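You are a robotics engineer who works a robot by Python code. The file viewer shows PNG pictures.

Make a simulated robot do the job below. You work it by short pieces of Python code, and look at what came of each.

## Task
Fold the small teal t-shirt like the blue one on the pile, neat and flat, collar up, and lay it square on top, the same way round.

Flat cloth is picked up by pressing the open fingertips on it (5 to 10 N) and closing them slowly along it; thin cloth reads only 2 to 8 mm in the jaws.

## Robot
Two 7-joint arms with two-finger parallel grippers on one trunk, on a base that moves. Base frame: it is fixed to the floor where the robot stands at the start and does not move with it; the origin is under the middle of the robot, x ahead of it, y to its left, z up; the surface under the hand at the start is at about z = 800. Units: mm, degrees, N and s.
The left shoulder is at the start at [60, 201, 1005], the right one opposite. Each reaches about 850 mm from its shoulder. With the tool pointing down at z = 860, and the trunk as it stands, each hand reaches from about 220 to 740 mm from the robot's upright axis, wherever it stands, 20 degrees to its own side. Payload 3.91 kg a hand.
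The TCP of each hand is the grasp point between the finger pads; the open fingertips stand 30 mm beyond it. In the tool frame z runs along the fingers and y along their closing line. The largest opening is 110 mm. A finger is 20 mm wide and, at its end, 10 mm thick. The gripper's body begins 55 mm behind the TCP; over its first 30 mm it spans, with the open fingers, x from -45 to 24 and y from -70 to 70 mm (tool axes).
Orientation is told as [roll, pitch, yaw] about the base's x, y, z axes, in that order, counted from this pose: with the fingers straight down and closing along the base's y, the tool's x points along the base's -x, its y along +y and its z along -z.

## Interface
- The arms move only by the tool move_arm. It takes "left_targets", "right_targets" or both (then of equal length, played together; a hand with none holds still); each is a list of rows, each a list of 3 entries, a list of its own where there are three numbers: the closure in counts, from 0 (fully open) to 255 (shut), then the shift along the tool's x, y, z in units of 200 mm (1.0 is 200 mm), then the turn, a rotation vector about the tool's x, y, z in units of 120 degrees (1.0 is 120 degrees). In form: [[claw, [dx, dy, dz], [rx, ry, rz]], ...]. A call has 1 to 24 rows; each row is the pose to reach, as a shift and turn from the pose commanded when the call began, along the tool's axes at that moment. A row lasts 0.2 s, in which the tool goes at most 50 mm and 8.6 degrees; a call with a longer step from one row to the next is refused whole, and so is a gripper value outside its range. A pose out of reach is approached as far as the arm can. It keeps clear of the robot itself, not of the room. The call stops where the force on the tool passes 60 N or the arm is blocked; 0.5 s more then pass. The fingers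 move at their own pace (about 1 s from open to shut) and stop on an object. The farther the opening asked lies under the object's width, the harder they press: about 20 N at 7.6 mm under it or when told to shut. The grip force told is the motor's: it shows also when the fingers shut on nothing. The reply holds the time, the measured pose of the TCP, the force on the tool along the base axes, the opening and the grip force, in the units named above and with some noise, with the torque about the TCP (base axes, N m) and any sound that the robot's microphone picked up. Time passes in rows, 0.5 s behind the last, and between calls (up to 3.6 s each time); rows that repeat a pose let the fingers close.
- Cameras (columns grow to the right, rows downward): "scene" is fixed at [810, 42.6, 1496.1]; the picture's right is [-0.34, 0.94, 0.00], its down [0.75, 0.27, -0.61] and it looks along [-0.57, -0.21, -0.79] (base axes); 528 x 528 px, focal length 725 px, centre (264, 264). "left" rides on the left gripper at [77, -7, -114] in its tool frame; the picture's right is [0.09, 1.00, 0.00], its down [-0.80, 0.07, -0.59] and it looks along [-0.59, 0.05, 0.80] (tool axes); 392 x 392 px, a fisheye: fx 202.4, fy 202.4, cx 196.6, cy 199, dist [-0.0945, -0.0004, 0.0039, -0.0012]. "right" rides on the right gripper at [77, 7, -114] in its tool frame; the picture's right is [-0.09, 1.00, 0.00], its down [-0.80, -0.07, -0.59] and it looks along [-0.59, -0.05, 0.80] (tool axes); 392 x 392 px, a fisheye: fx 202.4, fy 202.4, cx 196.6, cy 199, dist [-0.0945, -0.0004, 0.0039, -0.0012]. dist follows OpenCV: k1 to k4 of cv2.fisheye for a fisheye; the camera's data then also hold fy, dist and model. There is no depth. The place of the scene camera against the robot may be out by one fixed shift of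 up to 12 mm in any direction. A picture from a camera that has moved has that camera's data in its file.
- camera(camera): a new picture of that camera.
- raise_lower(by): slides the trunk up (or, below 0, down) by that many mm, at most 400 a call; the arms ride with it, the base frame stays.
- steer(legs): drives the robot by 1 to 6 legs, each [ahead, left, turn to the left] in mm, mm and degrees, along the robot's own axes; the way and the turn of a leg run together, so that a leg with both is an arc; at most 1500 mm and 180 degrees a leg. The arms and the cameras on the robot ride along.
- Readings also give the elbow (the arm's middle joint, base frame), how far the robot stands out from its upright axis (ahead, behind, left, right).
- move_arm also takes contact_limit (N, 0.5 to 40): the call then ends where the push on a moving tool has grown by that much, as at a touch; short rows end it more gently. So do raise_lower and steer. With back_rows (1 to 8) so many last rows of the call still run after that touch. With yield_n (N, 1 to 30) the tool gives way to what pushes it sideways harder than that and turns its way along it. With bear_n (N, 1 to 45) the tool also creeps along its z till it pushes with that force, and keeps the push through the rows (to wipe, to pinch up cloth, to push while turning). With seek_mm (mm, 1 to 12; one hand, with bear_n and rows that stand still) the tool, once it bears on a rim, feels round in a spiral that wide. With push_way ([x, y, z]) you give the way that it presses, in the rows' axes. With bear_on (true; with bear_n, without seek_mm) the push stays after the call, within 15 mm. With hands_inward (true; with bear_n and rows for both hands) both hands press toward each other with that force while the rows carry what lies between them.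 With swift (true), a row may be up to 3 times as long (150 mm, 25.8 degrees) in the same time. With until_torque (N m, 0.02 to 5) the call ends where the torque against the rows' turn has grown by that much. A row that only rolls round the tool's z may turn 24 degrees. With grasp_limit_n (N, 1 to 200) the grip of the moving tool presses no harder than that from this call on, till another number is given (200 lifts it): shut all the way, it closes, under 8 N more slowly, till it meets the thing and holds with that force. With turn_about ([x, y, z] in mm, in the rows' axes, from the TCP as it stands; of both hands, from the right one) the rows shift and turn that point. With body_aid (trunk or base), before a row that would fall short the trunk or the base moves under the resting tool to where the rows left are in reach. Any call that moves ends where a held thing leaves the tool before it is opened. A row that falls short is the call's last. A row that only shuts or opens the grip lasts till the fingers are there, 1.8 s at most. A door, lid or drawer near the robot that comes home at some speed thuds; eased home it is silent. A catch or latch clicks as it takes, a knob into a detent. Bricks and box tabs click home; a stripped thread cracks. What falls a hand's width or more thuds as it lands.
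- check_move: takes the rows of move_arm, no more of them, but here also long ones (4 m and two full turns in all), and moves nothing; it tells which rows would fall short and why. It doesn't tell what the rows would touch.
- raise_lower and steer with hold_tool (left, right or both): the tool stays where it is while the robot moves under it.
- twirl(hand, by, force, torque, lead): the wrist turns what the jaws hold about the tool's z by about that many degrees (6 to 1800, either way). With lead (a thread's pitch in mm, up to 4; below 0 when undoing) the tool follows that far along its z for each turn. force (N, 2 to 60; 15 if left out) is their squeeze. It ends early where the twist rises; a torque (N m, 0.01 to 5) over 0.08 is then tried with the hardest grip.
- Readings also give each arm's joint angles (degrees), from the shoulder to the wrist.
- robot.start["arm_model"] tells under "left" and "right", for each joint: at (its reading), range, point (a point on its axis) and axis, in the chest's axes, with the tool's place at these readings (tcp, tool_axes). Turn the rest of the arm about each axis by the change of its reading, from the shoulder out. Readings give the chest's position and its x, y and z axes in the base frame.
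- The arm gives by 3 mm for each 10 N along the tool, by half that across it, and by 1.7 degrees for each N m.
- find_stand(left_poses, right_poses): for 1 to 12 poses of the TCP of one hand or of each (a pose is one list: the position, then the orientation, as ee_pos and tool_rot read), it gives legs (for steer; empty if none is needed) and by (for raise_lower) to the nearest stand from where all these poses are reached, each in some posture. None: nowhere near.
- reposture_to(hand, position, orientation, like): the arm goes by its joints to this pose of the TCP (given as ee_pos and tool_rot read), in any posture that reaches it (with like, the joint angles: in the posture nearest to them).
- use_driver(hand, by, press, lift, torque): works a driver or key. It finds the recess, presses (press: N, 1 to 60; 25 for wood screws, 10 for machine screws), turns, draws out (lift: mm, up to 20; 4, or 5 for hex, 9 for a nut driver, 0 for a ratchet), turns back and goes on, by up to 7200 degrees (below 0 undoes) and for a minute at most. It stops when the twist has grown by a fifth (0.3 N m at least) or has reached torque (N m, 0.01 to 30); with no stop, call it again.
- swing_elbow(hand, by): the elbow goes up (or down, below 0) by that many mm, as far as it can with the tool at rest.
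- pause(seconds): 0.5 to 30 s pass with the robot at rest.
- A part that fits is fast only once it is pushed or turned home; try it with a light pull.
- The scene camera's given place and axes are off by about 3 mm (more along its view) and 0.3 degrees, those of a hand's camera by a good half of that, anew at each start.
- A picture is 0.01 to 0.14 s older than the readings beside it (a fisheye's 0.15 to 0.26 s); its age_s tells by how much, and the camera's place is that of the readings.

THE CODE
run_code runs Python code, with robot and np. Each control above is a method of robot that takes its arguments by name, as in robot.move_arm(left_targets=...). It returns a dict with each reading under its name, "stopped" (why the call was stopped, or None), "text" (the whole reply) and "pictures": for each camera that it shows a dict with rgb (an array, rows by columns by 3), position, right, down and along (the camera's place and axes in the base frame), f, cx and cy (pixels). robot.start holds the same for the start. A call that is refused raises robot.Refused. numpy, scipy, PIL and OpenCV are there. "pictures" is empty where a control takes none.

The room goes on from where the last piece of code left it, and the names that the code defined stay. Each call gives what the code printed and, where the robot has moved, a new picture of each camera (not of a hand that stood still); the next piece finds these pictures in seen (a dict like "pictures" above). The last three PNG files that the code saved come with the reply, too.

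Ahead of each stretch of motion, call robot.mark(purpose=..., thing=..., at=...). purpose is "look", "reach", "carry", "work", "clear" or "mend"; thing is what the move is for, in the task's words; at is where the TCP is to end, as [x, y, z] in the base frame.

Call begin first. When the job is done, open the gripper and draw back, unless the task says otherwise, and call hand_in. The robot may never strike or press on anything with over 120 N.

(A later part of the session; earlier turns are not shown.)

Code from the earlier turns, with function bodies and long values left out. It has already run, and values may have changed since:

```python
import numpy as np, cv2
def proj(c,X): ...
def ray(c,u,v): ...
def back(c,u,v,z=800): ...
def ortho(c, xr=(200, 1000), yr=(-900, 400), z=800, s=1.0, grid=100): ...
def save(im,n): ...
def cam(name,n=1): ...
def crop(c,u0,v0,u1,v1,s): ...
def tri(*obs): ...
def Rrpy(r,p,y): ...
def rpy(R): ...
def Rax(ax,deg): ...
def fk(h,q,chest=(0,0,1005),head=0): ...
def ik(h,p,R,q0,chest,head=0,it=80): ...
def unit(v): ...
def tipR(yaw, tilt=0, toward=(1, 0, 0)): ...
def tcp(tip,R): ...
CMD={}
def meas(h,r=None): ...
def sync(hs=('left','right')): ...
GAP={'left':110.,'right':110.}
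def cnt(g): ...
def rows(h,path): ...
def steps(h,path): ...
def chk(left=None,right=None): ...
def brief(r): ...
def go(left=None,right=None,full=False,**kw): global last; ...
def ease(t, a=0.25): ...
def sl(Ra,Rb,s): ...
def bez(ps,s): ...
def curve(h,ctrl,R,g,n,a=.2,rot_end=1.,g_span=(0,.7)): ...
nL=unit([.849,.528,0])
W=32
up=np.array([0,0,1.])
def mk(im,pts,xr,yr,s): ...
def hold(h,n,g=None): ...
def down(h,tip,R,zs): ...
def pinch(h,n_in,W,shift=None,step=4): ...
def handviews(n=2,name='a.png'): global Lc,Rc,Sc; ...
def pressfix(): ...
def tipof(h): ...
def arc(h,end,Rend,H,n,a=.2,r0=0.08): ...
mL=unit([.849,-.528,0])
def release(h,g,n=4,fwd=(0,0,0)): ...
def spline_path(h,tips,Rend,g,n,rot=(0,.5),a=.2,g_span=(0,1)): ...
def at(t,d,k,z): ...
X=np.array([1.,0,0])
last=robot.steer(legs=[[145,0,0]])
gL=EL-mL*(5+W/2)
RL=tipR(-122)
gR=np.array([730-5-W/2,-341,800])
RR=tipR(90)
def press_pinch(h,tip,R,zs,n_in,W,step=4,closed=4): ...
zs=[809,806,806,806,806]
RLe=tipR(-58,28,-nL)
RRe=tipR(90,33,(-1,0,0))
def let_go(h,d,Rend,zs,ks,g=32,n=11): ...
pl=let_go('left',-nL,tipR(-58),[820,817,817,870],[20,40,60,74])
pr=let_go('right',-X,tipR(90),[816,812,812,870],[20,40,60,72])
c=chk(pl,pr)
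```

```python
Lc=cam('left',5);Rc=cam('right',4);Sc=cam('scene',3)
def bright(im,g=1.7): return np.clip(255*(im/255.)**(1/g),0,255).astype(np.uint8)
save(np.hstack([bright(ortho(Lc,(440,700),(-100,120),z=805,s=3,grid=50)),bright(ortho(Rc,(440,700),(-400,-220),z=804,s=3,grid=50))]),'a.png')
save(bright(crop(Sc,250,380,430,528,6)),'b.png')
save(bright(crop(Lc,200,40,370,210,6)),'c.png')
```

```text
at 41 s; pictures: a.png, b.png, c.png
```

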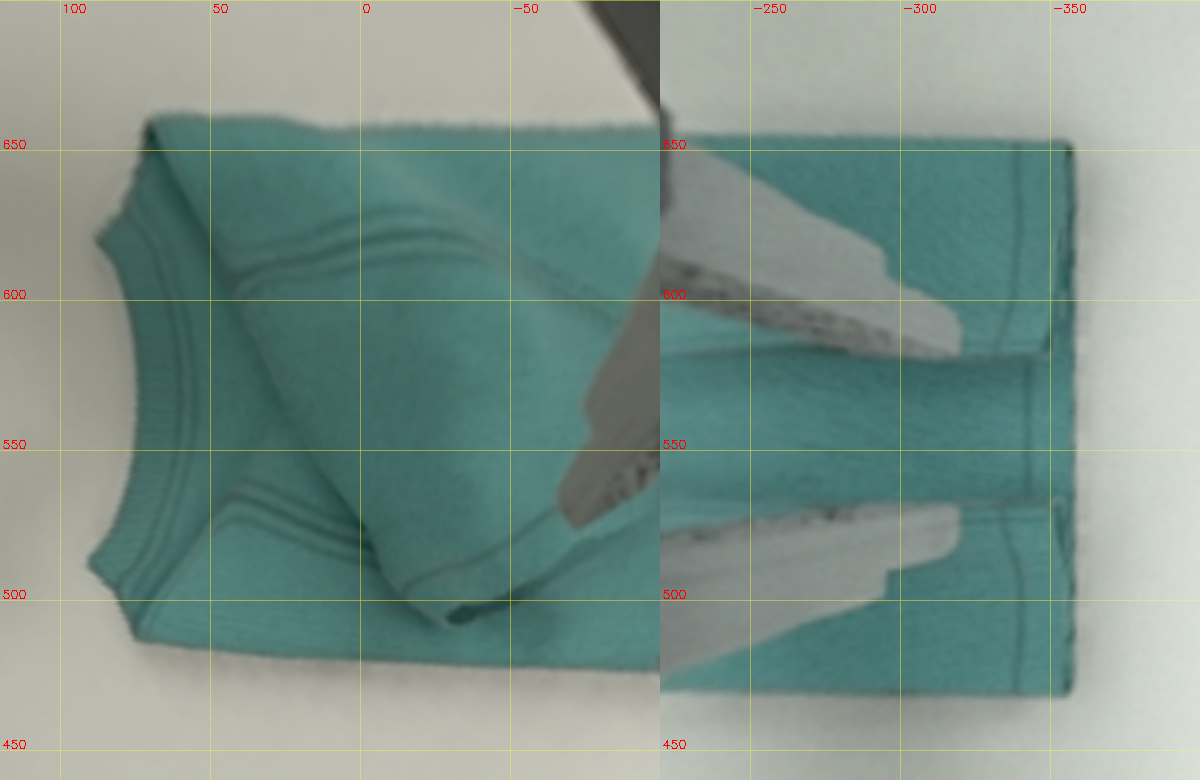

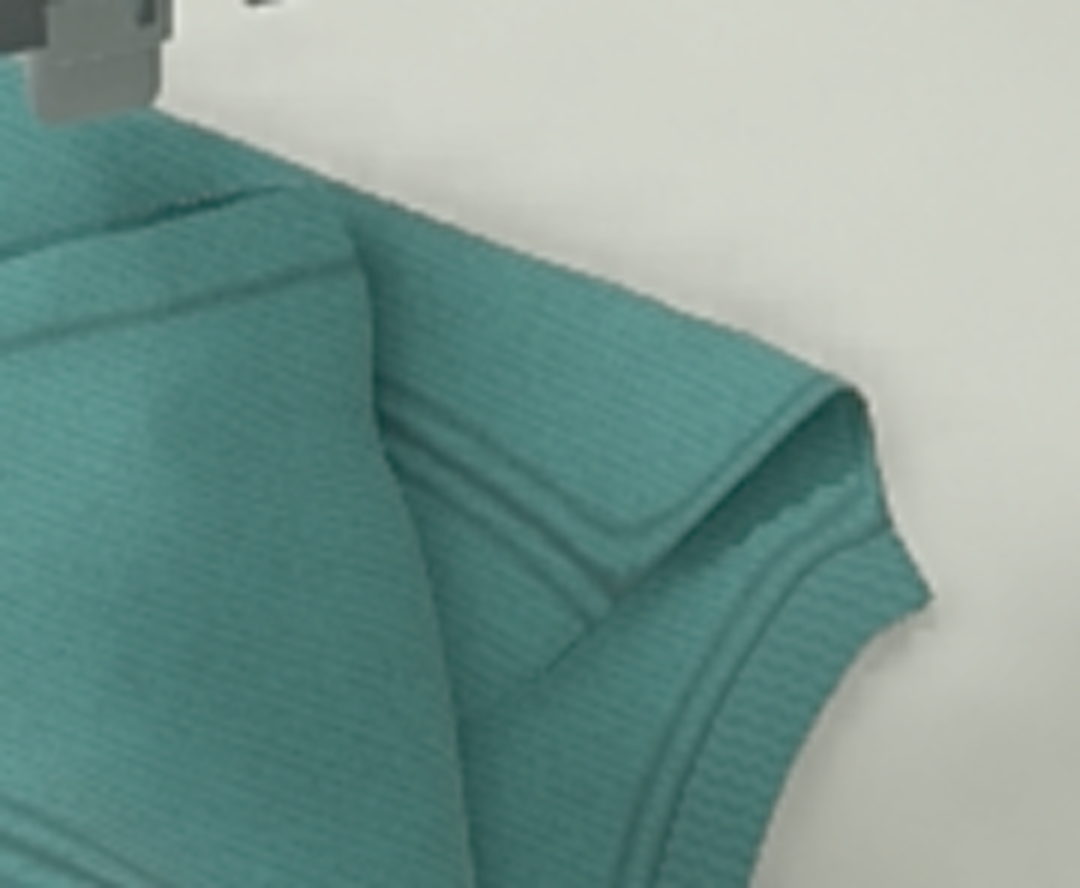

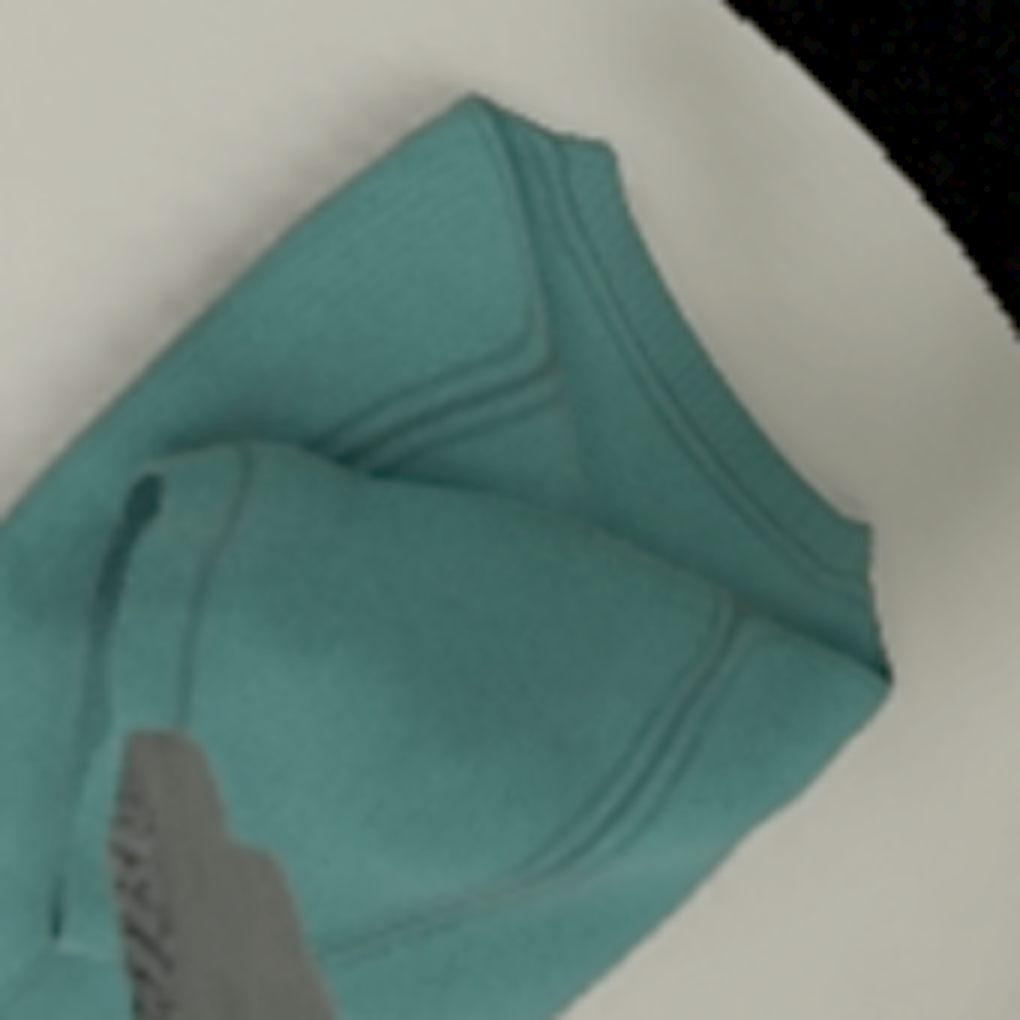

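```python
Y=np.array([0,1.,0])
def handR(yaw,lean=0,tilt=0):
    # lean: wrist toward +x (about the closing line); tilt: wrist toward -y
    return Rax(X,tilt)@Rax(Y,lean)@Rrpy(0,0,yaw)
def plan_test(yawL,leanL,leanR,tilt):
    sv=dict(CMD)
    RL=handR(yawL,leanL);RR=handR(0,leanR)
    gl=np.array([638,36,805.]);gr=np.array([496,36,805.])
    a=curve('left',[tcp(gl,RL)+up*70,tcp(gl,RL)],RL,36,8);b=curve('right',[tcp(gr,RR)+up*70,tcp(gr,RR)],RR,36,8)
    CMD['left']=a[-1][:2];CMD['right']=b[-1][:2]
    a+=arc('left',[632,-298,822],handR(yawL,leanL,tilt),80,12);b+=arc('right',[490,-298,822],handR(0,leanR,tilt),80,12)
    CMD.update(sv)
    print('---',yawL,leanL,leanR,tilt)
    r=robot.check_move(left_targets=rows('left',a),right_targets=rows('right',b));print(r['text'])
    for h,p in (('left',a),('right',b)):
        q=last[h+'_joint angles']
        for i,(pp,R,g) in enumerate(p):
            q,e,an=ik(h,pp,R,q,last['chest position'])
            if i in(7,13,19): print(h,i,q.round(0),round(e,1),fk(h,q,last['chest position'])[2][[3,5]].round(0).tolist())
for args in [(-179.9,0,0,40),(-179.9,0,-10,40),(-179.9,5,-15,40),(0,0,-15,40),(0,5,-20,40)]: plan_test(*args)
```

```text
--- -179.9 0 0 40
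every row is in reach
left 7 [  27.   56.   28.  101.  -68.   47. -134.] 0.0 [[480.0, 198.0, 1254.0], [638.0, 36.0, 1040.0]]
left 13 [  -7.   61.   29.   91.  -62.   74. -111.] 0.0 [[525.0, 33.0, 1286.0], [635.0, -205.0, 1117.0]]
left 19 [ -38.  101.   23.   34.  -61.  101. -117.] 0.0 [[495.0, -200.0, 1131.0], [632.0, -449.0, 1002.0]]
right 7 [-59.  79.  -6.  77.  -8.  41.  63.] 0.0 [[404.0, -146.0, 1276.0], [496.0, 36.0, 1040.0]]
right 13 [-32.  46.   2. 121. -10.  15.  43.] 0.0 [[436.0, -351.0, 1387.0], [493.0, -205.0, 1117.0]]
right 19 [ 46.  55.  29. 127. -27.  12.   0.] 0.0 [[423.0, -645.0, 1235.0], [490.0, -449.0, 1002.0]]
--- -179.9 0 -10 40
every row is in reach
left 7 [  27.   56.   28.  101.  -68.   47. -134.] 0.0 [[480.0, 198.0, 1254.0], [638.0, 36.0, 1040.0]]
left 13 [  -7.   61.   29.   91.  -62.   74. -111.] 0.0 [[525.0, 33.0, 1286.0], [635.0, -205.0, 1117.0]]
left 19 [ -38.  101.   23.   34.  -61.  101. -117.] 0.0 [[495.0, -200.0, 1131.0], [632.0, -449.0, 1002.0]]
right 7 [-68.  79. -13.  82. -10.  33.  71.] 0.0 [[356.0, -124.0, 1285.0], [455.0, 36.0, 1036.0]]
right 13 [-47.  46. -10. 127. -17.   1.  57.] 0.0 [[395.0, -304.0, 1403.0], [452.0, -204.0, 1113.0]]
right 19 [ 33.  51.  10. 134. -72. -15.  47.] 0.0 [[451.0, -598.0, 1272.0], [449.0, -447.0, 999.0]]
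--- -179.9 5 -15 40
left hand would fall short: row 14 (row 14: the arm would meet the other arm; short by 26.0 mm and 2.0 degrees; no clear posture reaches the last pose from here; it does with the base 0.0 mm ahead and -100.0 to the left and the trunk moved by -150.0; with body_aid the robot looks for a place from which the rows are in reach)
right hand would fall short: row 7, 8, 9, 10, 11, 12, 13, 14, 18, 19, 20 (row 7: the arm would meet the robot's body; short by 4.0 mm and 2.0 degrees; the last pose is in reach with the trunk moved by -50.0 mm; with body_aid the robot looks for a place from which the rows are in reach)
left 7 [  28.   59.   31.   96.  -64.   54. -139.] 0.0 [[485.0, 201.0, 1239.0], [659.0, 36.0, 1039.0]]
left 13 [  -6.   63.   31.   86.  -59.   78. -115.] 0.0 [[532.0, 35.0, 1273.0], [656.0, -204.0, 1116.0]]
left 19 [ -38.  104.   24.   25.  -60.  106. -121.] 0.0 [[491.0, -205.0, 1110.0], [653.0, -448.0, 1001.0]]
right 7 [-73.  80. -17.  84. -10.  29.  75.] 0.0 [[326.0, -111.0, 1285.0], [435.0, 36.0, 1032.0]]
right 13 [-58.  48. -19. 130. -18.  -6.  64.] 0.0 [[365.0, -270.0, 1406.0], [432.0, -202.0, 1109.0]]
right 19 [  4.  55. -21. 137. -67. -45.  50.] 0.0 [[507.0, -477.0, 1296.0], [429.0, -444.0, 996.0]]
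--- 0 0 -15 40
right hand would fall short: row 7, 8, 9, 10, 11, 12, 13, 18, 19, 20 (row 7: the arm would meet the robot's body; short by 4.0 mm and 2.0 degrees; the last pose is in reach with the trunk moved by -50.0 mm; with body_aid the robot looks for a place from which the rows are in reach)
left 7 [  4.  52.  -4. 101. -35.  30.  25.] 0.0 [[496.0, 101.0, 1310.0], [638.0, 36.0, 1040.0]]
left 13 [-32.  57.  -7.  91. -34.  57.  52.] 0.0 [[473.0, -65.0, 1344.0], [635.0, -205.0, 1117.0]]
left 19 [-47. 100.  -7.  34. -31.  94.  56.] 0.0 [[460.0, -236.0, 1151.0], [632.0, -449.0, 1002.0]]
right 7 [-73.  80. -17.  84. -10.  29.  75.] 0.0 [[326.0, -111.0, 1285.0], [435.0, 36.0, 1032.0]]
right 13 [-58.  48. -19. 130. -18.  -6.  64.] 0.0 [[365.0, -270.0, 1406.0], [432.0, -202.0, 1109.0]]
right 19 [  4.  55. -21. 137. -67. -45.  50.] 0.0 [[507.0, -477.0, 1296.0], [429.0, -444.0, 996.0]]
--- 0 5 -20 40
right hand would fall short: row 6, 7, 8, 9, 10, 11, 17, 18, 19, 20 (row 6: the arm would meet the robot's body; short by 10.0 mm and 4.0 degrees; the last pose is in reach with the trunk moved by -100.0 mm; with body_aid the robot looks for a place from which the rows are in reach)
left 7 [  5.  54.  -2.  96. -32.  38.  21.] 0.0 [[502.0, 105.0, 1300.0], [658.0, 36.0, 1039.0]]
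left 13 [-28.  59.  -5.  86. -31.  62.  48.] 0.0 [[485.0, -58.0, 1332.0], [655.0, -204.0, 1116.0]]
left 19 [-44. 103.  -6.  25. -30. 101.  54.] 0.0 [[467.0, -231.0, 1126.0], [652.0, -448.0, 1001.0]]
right 7 [-79.  82. -21.  86.  -9.  26.  79.] 0.0 [[294.0, -100.0, 1279.0], [416.0, 36.0, 1026.0]]
right 13 [-68.  51. -26. 132. -17. -12.  70.] 0.0 [[330.0, -233.0, 1402.0], [413.0, -200.0, 1103.0]]
right 19 [-10.  65. -36. 140. -59. -65.  51.] 0.0 [[532.0, -393.0, 1274.0], [410.0, -440.0, 991.0]]
at 41 s; pictures: scene
```

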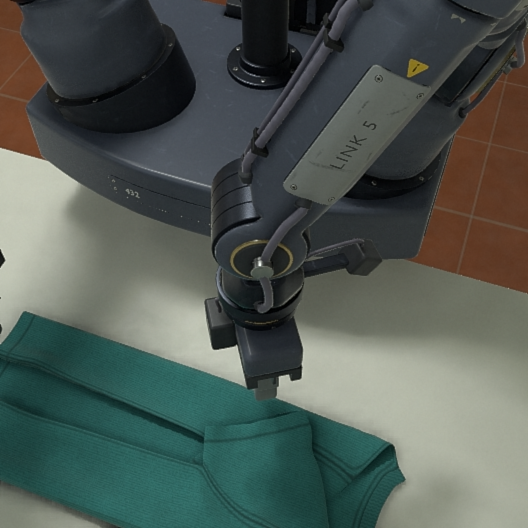

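```python
W=36
RL=handR(-179.9,2);RR=handR(0,-2)
gL=np.array([639,35,806.]);gR=np.array([496,36,806.])
pl=curve('left',[tcp([630,0,900],RL),tcp(gL,RL)+up*85,tcp(gL,RL)+up*32],RL,W,19,a=.15)
pr=curve('right',[tcp([510,-200,900],RR),tcp(gR,RR)+up*95,tcp(gR,RR)+up*32],RR,W,19,a=.2)
c=chk(pl,pr)
print([int(np.linalg.norm(a[0]-b[0])) for a,b in zip(pl,pr)])
if 'every row is in reach' in c['text']:
    robot.mark(purpose="reach",thing="shoulders of the teal t-shirt",at=[float(v) for v in tcp(gL,RL)])
    go(pl,pr);handviews(3)
    xr=(440,700);yr=(-70,130)
    pts=[g+s*Y*W/2+k*X*10 for g in (gL,gR) for s in (-1,1) for k in (-1,1)]
    save(np.hstack([mk(bright(ortho(c_,xr,yr,z=807,s=3,grid=50)),pts,xr,yr,3) for c_ in (Lc,Rc)]),'b.png')
```

```text
{'left': (np.float64(23.7), np.float64(7.5)), 'right': (np.float64(33.7), np.float64(5.9))}
every row is in reach
[276, 268, 256, 239, 219, 201, 185, 171, 159, 150, 144, 141, 141, 142, 143, 144, 144, 145, 145]
t 45.0 stopped None chest [173.1, -188.4, 1120.7]
left tcp [638.6  36.2 867.5] tip [637.2  36.1 837.5] rot [0.1, -2.6, -179.7] F [0.0, -0.1, 0.1] gap 35.0 0.0 q [28.4, 52.7, 32.0, 100.1, -62.5, 53.0, -137.9]
right tcp [492.1  37.  867.2] tip [492.8  36.8 837.2] rot [-0.4, -1.4, 0.2] F [-0.2, 0.1, 0.1] gap 35.0 0.0 q [-61.3, 75.0, -6.8, 79.4, -7.7, 42.6, 64.4]
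at 45 s; pictures: scene, right, left, a.png, b.png
```

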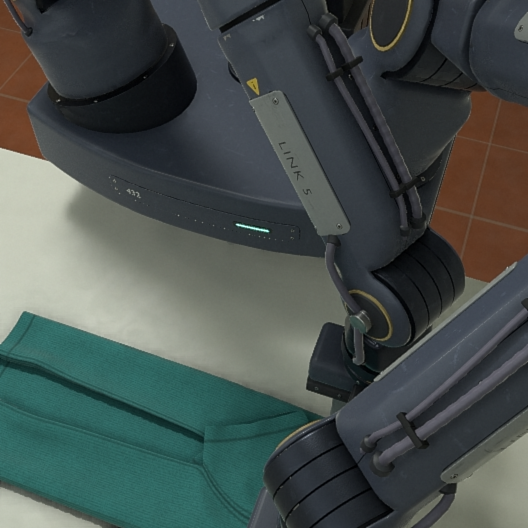

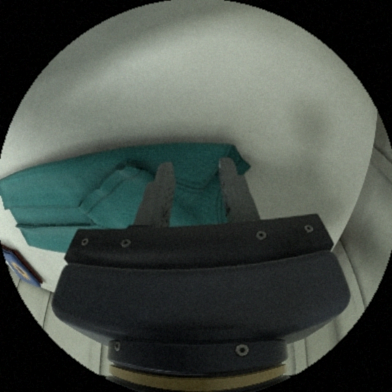

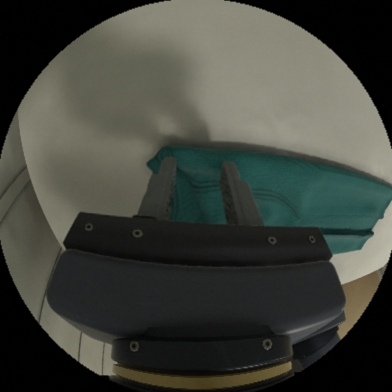

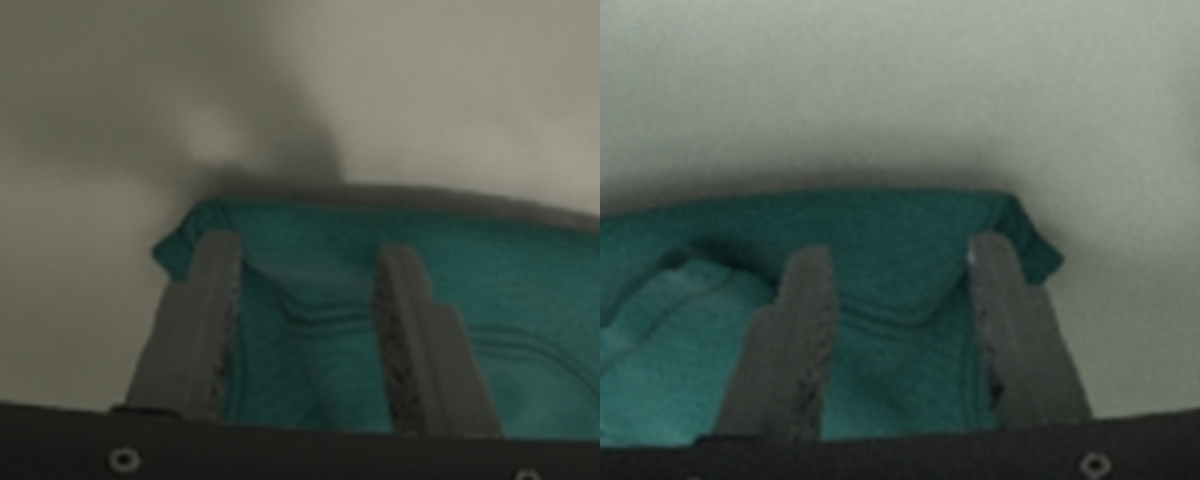

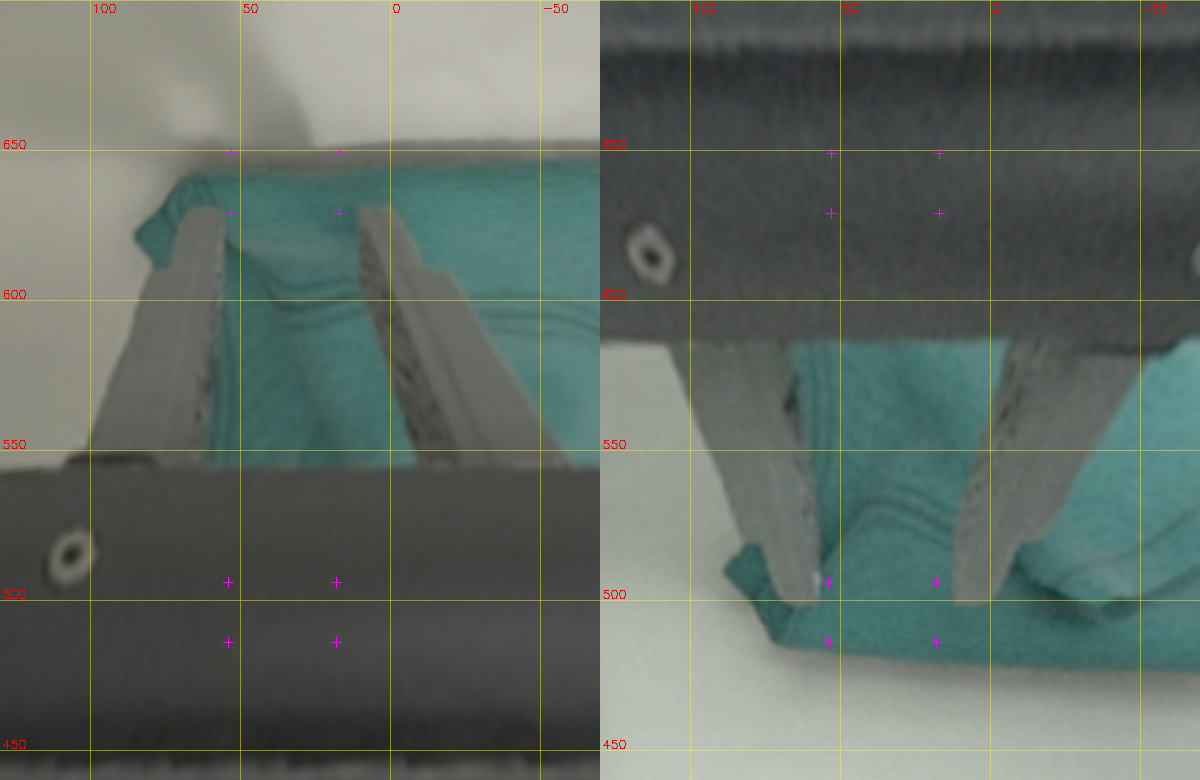

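```python
gL=np.array([637,35,806.]);gR=np.array([497,35,806.])
zs=[829,820,813,809,808,808,808,808]
pl=press_pinch('left',gL,RL,zs,-Y,W,closed=8);pr=press_pinch('right',gR,RR,zs,-Y,W,closed=8)
c=chk(pl,pr)
if 'every row is in reach' in c['text']:
    go(pl,pr,bear_n=7);handviews(3)
    save(np.hstack([bright(crop(Lc,126,100,276,230,4)),bright(crop(Rc,126,100,276,230,4))]),'a.png')
```

```text
{'left': (np.float64(9.2), np.float64(0.0)), 'right': (np.float64(9.1), np.float64(0.0))}
every row is in reach
t 53.5 stopped None chest [172.6, -188.6, 1120.7]
left tcp [636.6  22.9 834.3] tip [635.3  22.8 804.3] rot [0.2, -2.5, -179.6] F [0.5, 1.0, 7.1] gap 2.5 8.1 q [26.3, 57.3, 28.8, 99.5, -65.9, 49.4, -134.0]
right tcp [492.9  23.3 834.5] tip [493.8  23.3 804.5] rot [0.0, -1.8, 0.3] F [0.0, 1.4, 7.0] gap 8.4 2.7 q [-60.2, 77.7, -7.5, 81.6, -8.1, 37.0, 64.0]
at 54 s; pictures: scene, right, left, a.png
```

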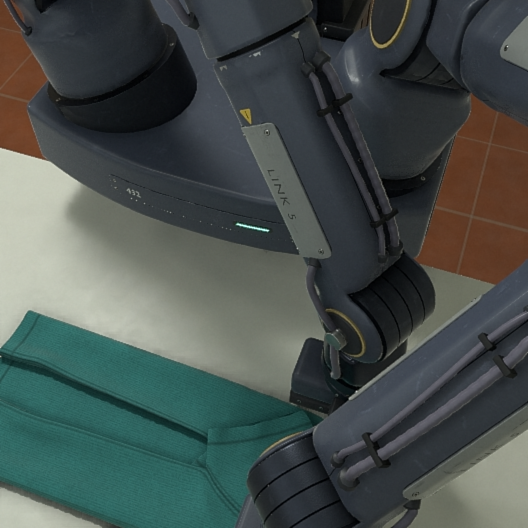

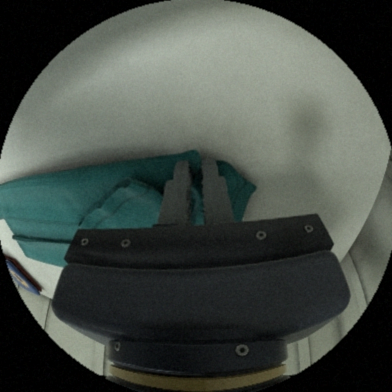

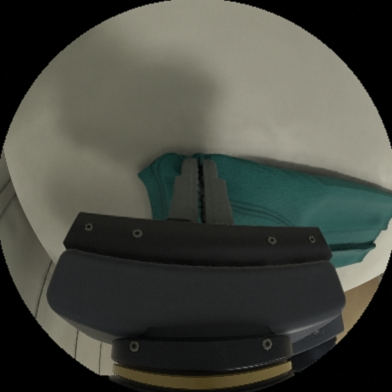

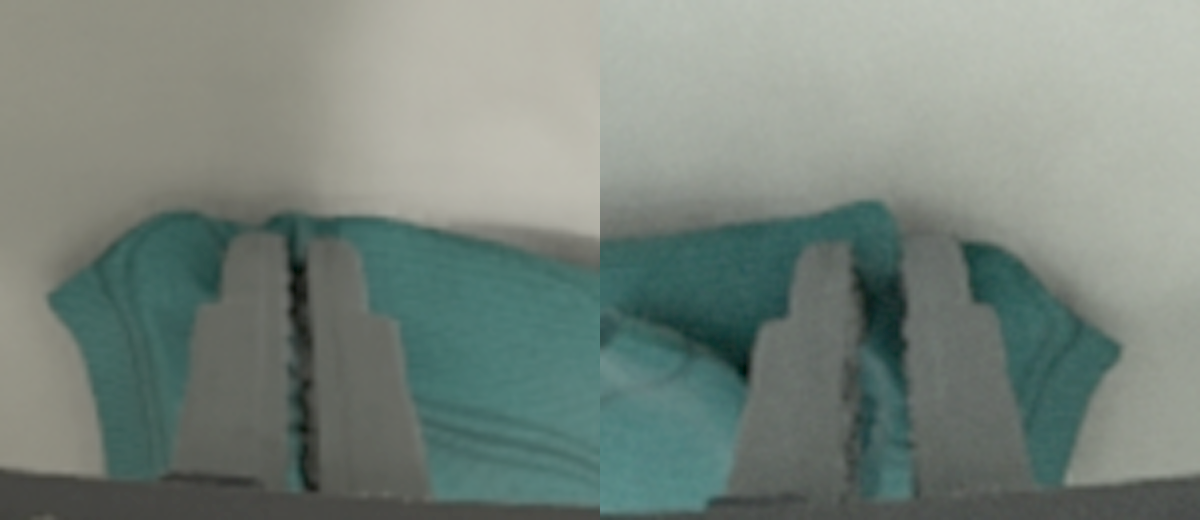

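```python
r=robot.pause(seconds=0.5);last=r;brief(r)
Lc=cam('left',5);Rc=cam('right',5);Sc=cam('scene',2)
xr=(440,700);yr=(-70,130)
save(np.hstack([bright(ortho(c_,xr,yr,z=805,s=3,grid=50)) for c_ in (Lc,Rc)]),'b.png')
save(np.hstack([bright(crop(Lc,146,130,256,230,6),2),bright(crop(Rc,146,130,256,230,6),2)]),'a.png')
save(bright(ortho(Sc,(400,720),(-420,150),z=804,s=2,grid=50)),'c.png')
```

```text
t 54.0 stopped None chest [172.6, -188.6, 1120.7]
left tcp [636.6  22.9 834.3] tip [635.3  22.8 804.3] rot [0.2, -2.5, -179.6] F [0.5, 1.0, 7.1] gap 2.5 8.8 q [26.3, 57.3, 28.8, 99.5, -65.9, 49.4, -134.0]
right tcp [492.9  23.3 834.5] tip [493.8  23.3 804.5] rot [0.0, -1.8, 0.3] F [0.1, 1.3, 7.0] gap 8.4 2.8 q [-60.2, 77.7, -7.5, 81.6, -8.1, 37.0, 64.0]
at 54 s; pictures: scene, b.png, a.png, c.png
```

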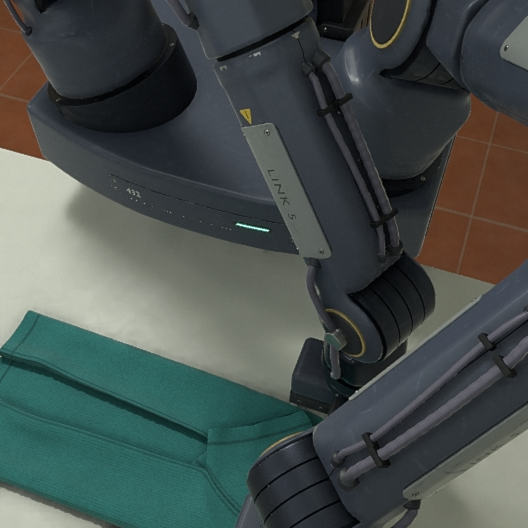

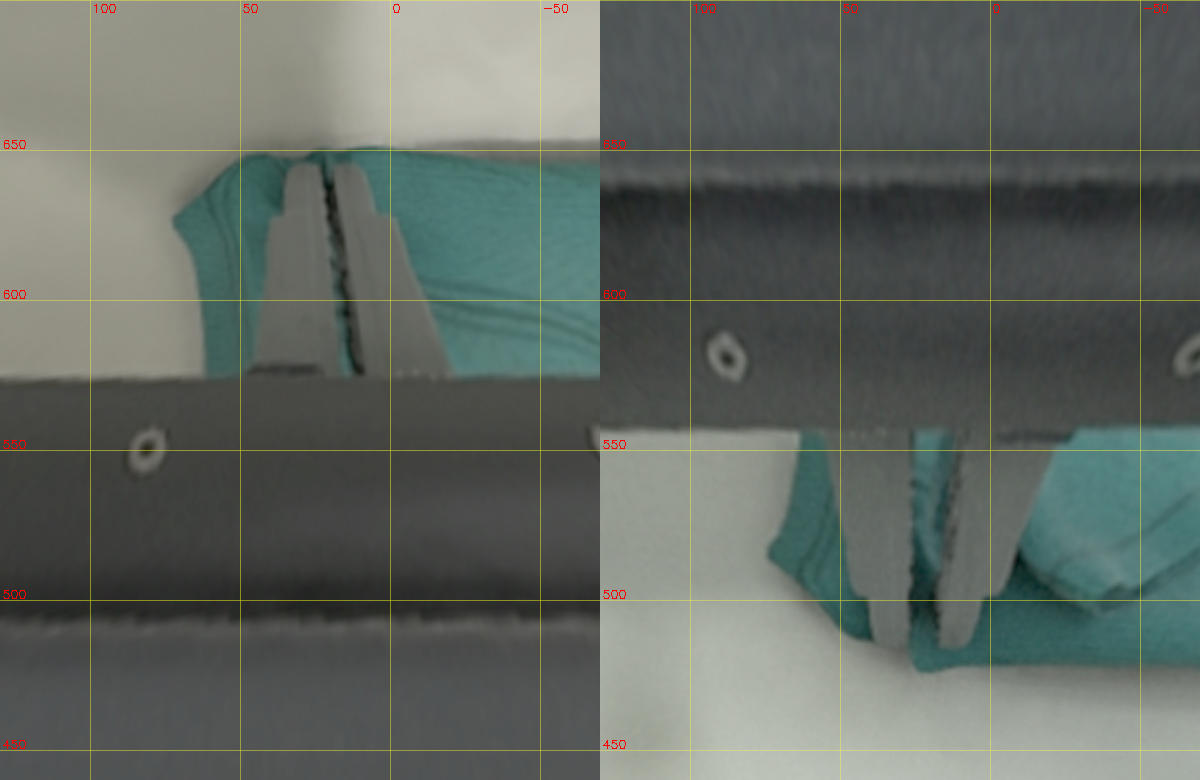

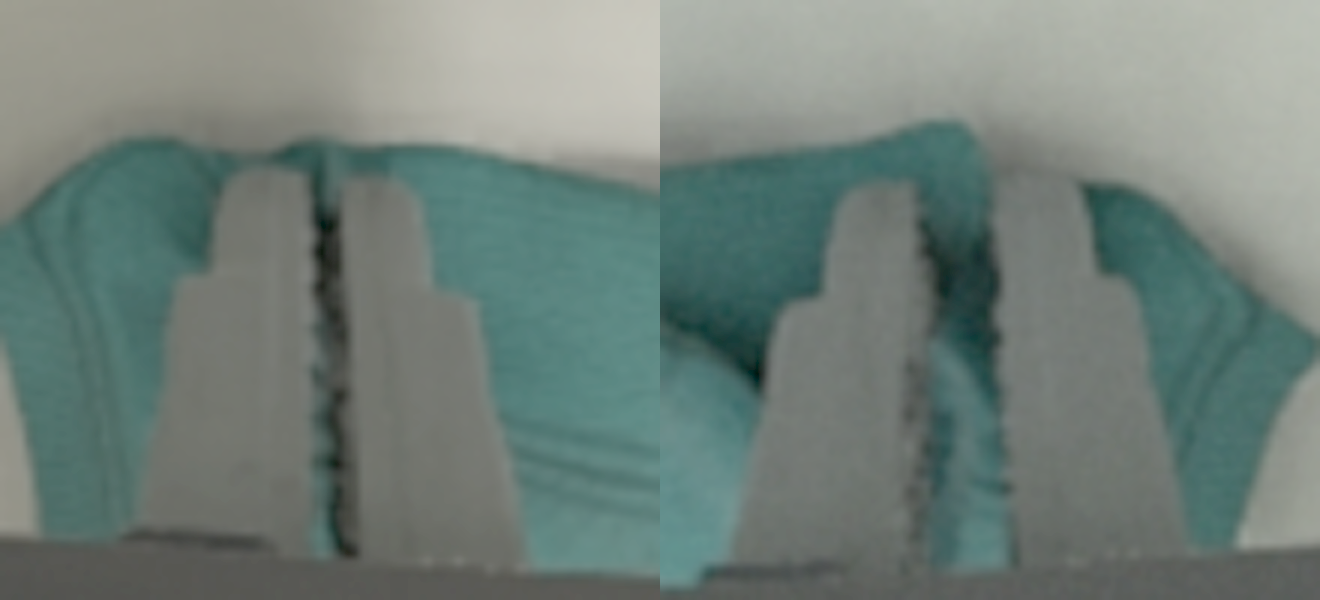

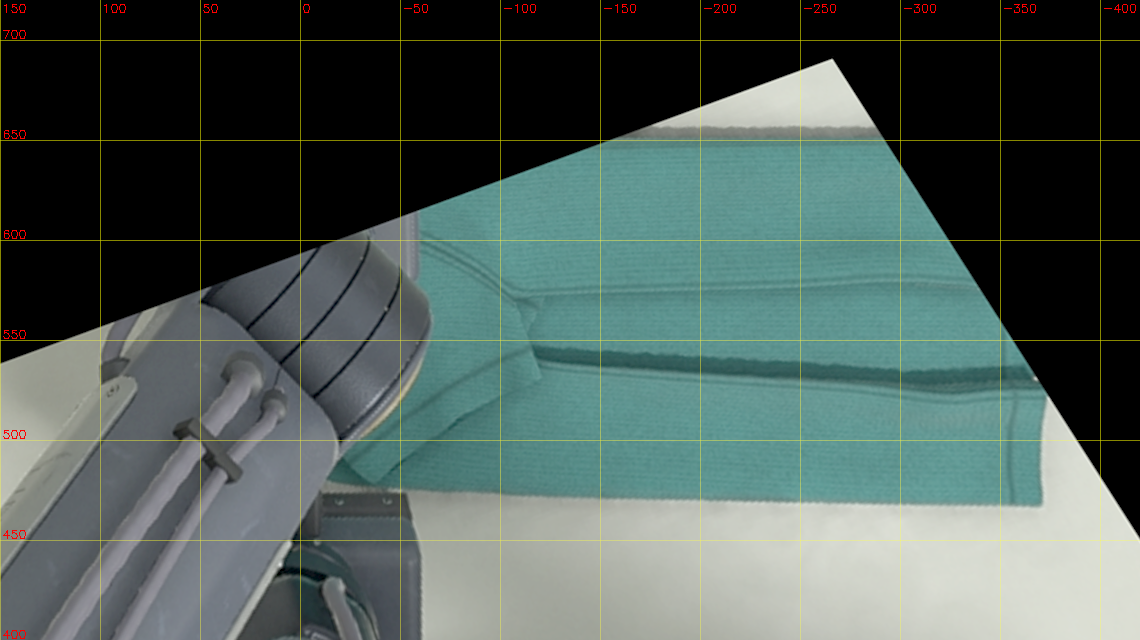

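```python
print(pl[-1][2],pr[-1][2],len(pl),GAP)
pressfix()
for h in ('left','right'): print(h,CMD[h][0],rpy(CMD[h][1]))
tl=tipof('left');tr=tipof('right')
RL1=handR(-179.9,3);RR1=handR(0,-4)
def lift(h,R,dz,dy):
    t=tipof(h);Ra=CMD[h][1]
    return [(tcp(t+[0,y,z],sl(Ra,R,s)),sl(Ra,R,s),0.) for y,z,s in zip(dy,dz,np.linspace(0,1,len(dz)))]
dz=[0,4,12,24,34,40];dy=[0,0,-1,-3,-6,-9]
pl=lift('left',RL1,dz,dy);pr=lift('right',RR1,dz,dy)
c=chk(pl,pr)
if 'every row is in reach' in c['text']:
    robot.mark(purpose="work",thing="fold the collar half of the teal t-shirt over onto the hem",at=[635,-310,848])
    go(pl,pr);handviews(3)
    save(np.hstack([bright(crop(Lc,106,90,296,240,3.3),2),bright(crop(Rc,106,90,296,240,3.3),2)]),'a.png')
```

```text
0.0 0.0 18 {'left': 0.0, 'right': 0.0}
left [636.50689969  22.89189508 832.16640833] [   0.2   -2.5 -179.6]
right [492.96589753  23.30034504 832.40307789] [ 0.  -1.8  0.3]
{'left': (np.float64(12.2), np.float64(0.1)), 'right': (np.float64(12.2), np.float64(0.4))}
every row is in reach
t 56.4 stopped None chest [173.2, -188.6, 1120.7]
left tcp [636.4  12.8 872. ] tip [634.9  12.9 842. ] rot [-0.2, -2.9, 180.0] F [0.0, 0.0, 0.0] gap 2.5 8.1 q [24.8, 53.0, 31.4, 100.6, -61.8, 53.4, -135.0]
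right tcp [492.4  11.4 872.4] tip [494.4  11.4 842.5] rot [0.0, -3.8, 0.0] F [0.0, -0.1, -0.1] gap 4.0 16.0 q [-62.3, 71.4, -9.0, 86.7, -8.5, 37.4, 65.0]
at 56 s; pictures: scene, right, left, a.png
```

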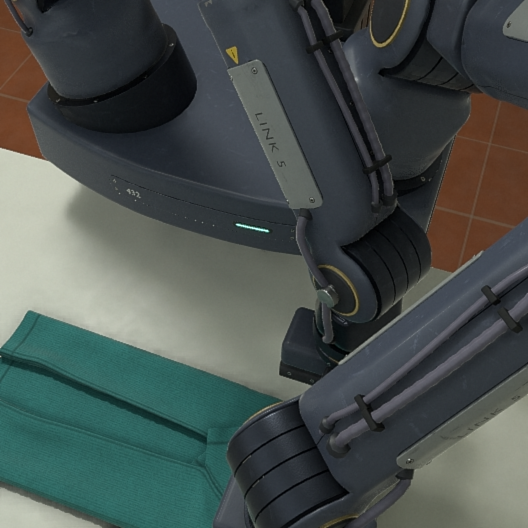

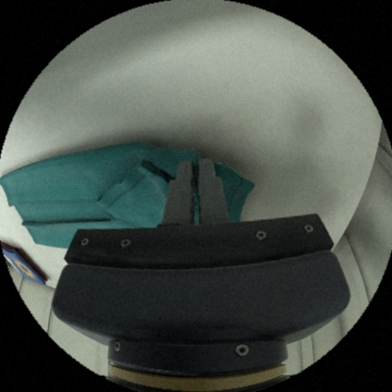

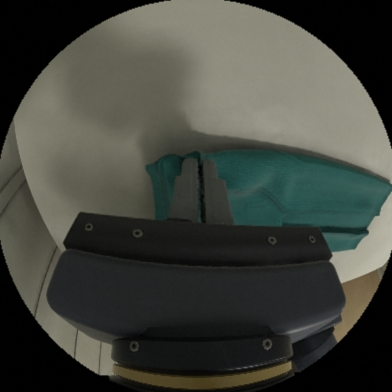

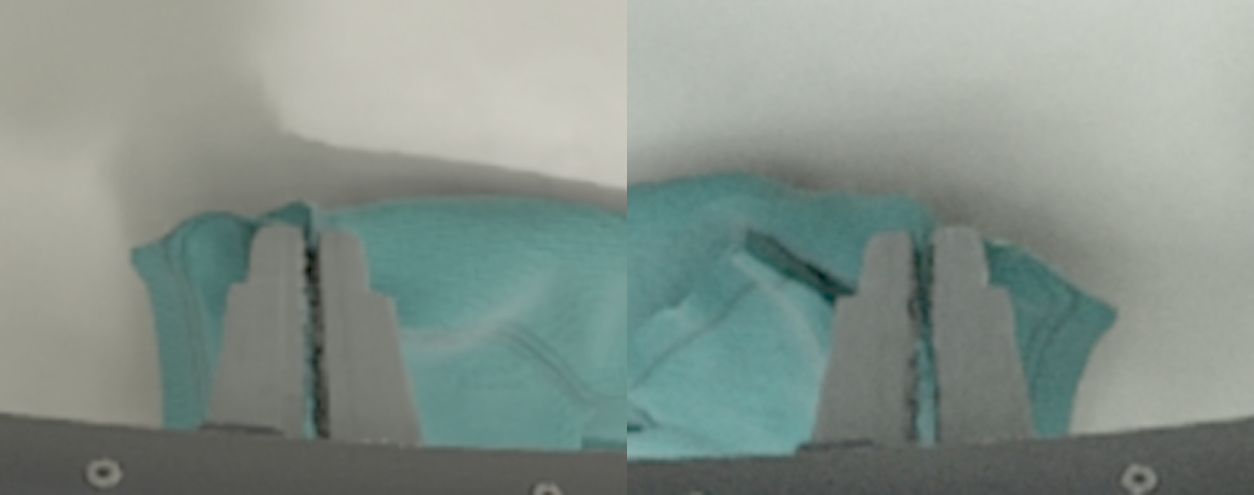

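```python
def over(h,x1,Rend,n=20):
    t=tipof(h);xs=np.linspace(t[0],x1,7)[1:]
    yz=[(-20,872),(-65,900),(-125,910),(-195,895),(-255,860),(-294,824)]
    from scipy.interpolate import CubicSpline
    pts=np.array([t]+[[x,y,z] for x,(y,z) in zip(xs,yz)]);d=np.r_[0,np.cumsum(np.linalg.norm(np.diff(pts,axis=0),axis=1))]
    f=CubicSpline(d/d[-1],pts,bc_type='natural');Ra=CMD[h][1];out=[]
    for i in range(1,n+1):
        s=ease(i/n,.2);R=sl(Ra,Rend,np.clip((s-.12)/.88,0,1));out.append((tcp(f(s),R),R,0.))
    return out
for tilt in (45,42,38):
    pl=over('left',629.5,handR(-179.9,2,tilt));pr=over('right',489.5,handR(0,-4,tilt))
    c=chk(pl,pr)
```

```text
{'left': (np.float64(23.9), np.float64(3.2)), 'right': (np.float64(23.9), np.float64(3.2))}
every row is in reach
{'left': (np.float64(23.8), np.float64(3.0)), 'right': (np.float64(23.8), np.float64(3.0))}
every row is in reach
{'left': (np.float64(23.7), np.float64(2.7)), 'right': (np.float64(23.7), np.float64(2.7))}
every row is in reach
at 56 s; pictures: scene
```

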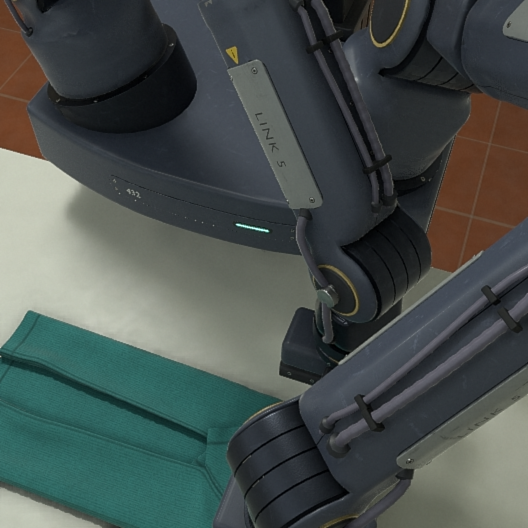

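```python
pl=over('left',629.5,handR(-179.9,2,45));pr=over('right',489.5,handR(0,-4,45))
robot.mark(purpose="work",thing="fold the collar half of the teal t-shirt over onto the hem",at=[float(v) for v in pl[-1][0]])
go(pl,pr);handviews(3)
save(np.hstack([bright(crop(Lc,46,40,346,260,2.1),2),bright(crop(Rc,46,40,346,260,2.1),2)]),'a.png')
save(bright(ortho(Sc,(400,720),(-420,0),z=812,s=2.6,grid=50)),'c.png')
```

```text
t 61.6 stopped None chest [173.2, -192.1, 1120.8]
left tcp [ 629.8 -316.7  844.1] tip [ 628.8 -295.5  822.9] rot [-45.1, -1.2, -178.5] F [0.2, 0.3, 0.3] gap 2.5 8.4 q [-39.9, 105.2, 19.9, 25.5, -60.0, 107.4, -120.2]
right tcp [ 487.8 -318.7  846.3] tip [ 489.8 -297.6  825.1] rot [45.0, -2.5, -3.0] F [0.2, 0.3, -0.5] gap 3.7 14.7 q [55.8, 58.7, 34.7, 128.7, -35.8, 10.9, 3.8]
at 62 s; pictures: scene, right, left, a.png, c.png
```

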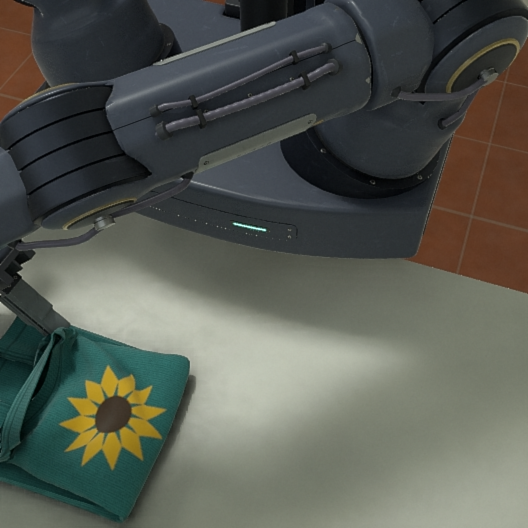

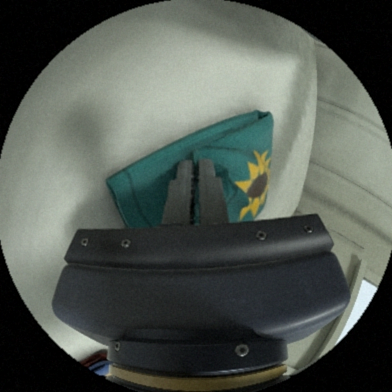

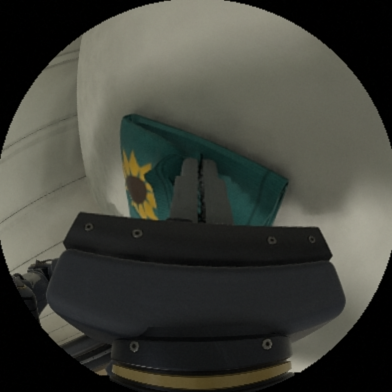

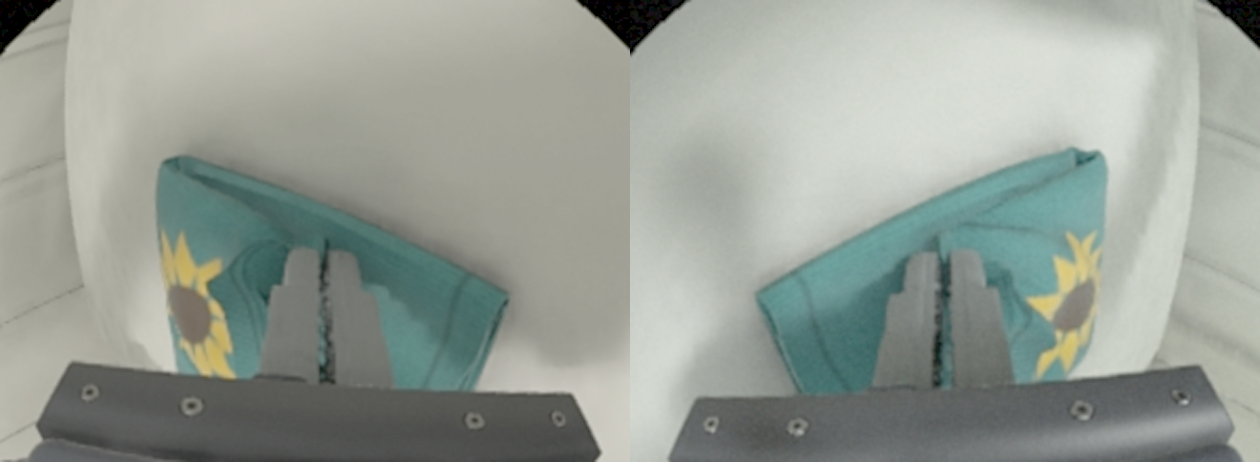

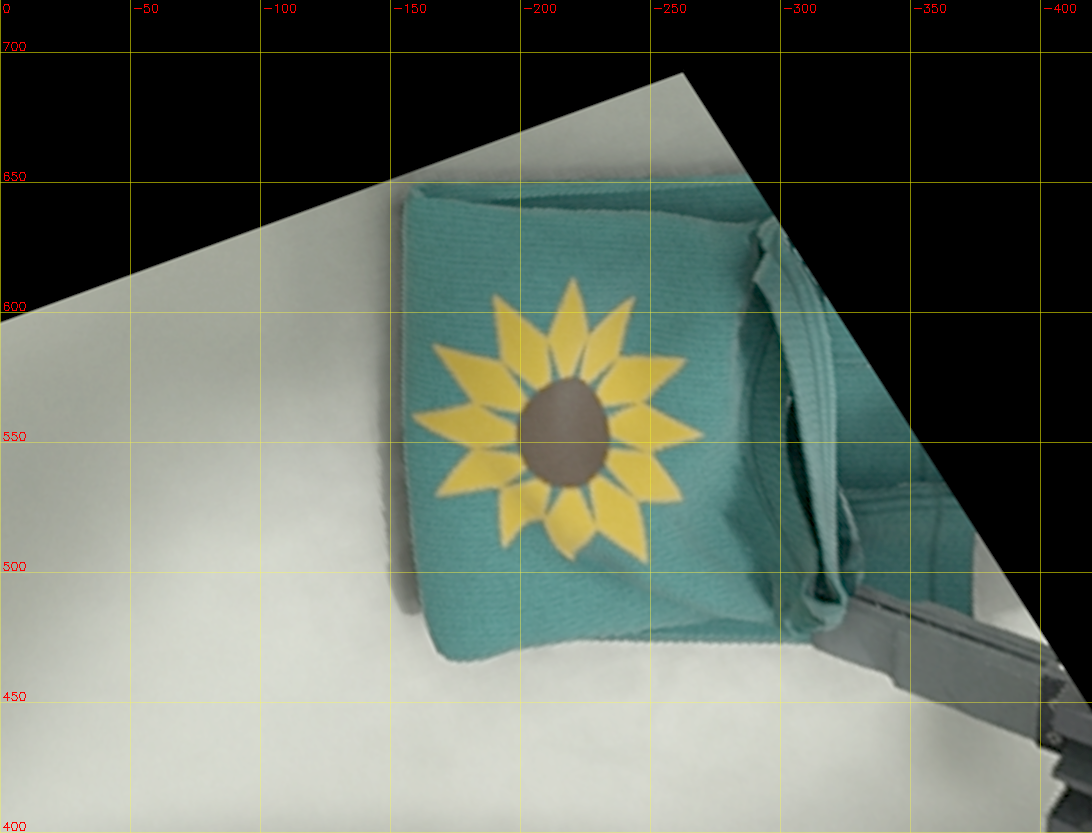

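```python
Lc=cam('left',6);Rc=cam('right',6);Sc=cam('scene',3)
save(np.hstack([bright(crop(Lc,120,110,230,230,6),2),bright(crop(Rc,165,110,275,230,6),2)]),'a.png')
save(bright(crop(Sc,0,290,200,528,4.5),1.7),'b.png')
save(np.hstack([bright(ortho(c_,(440,700),(-400,-110),z=808,s=2.2,grid=50)) for c_ in (Lc,Rc)]),'c.png')
```

```text
at 62 s; pictures: a.png, b.png, c.png
```

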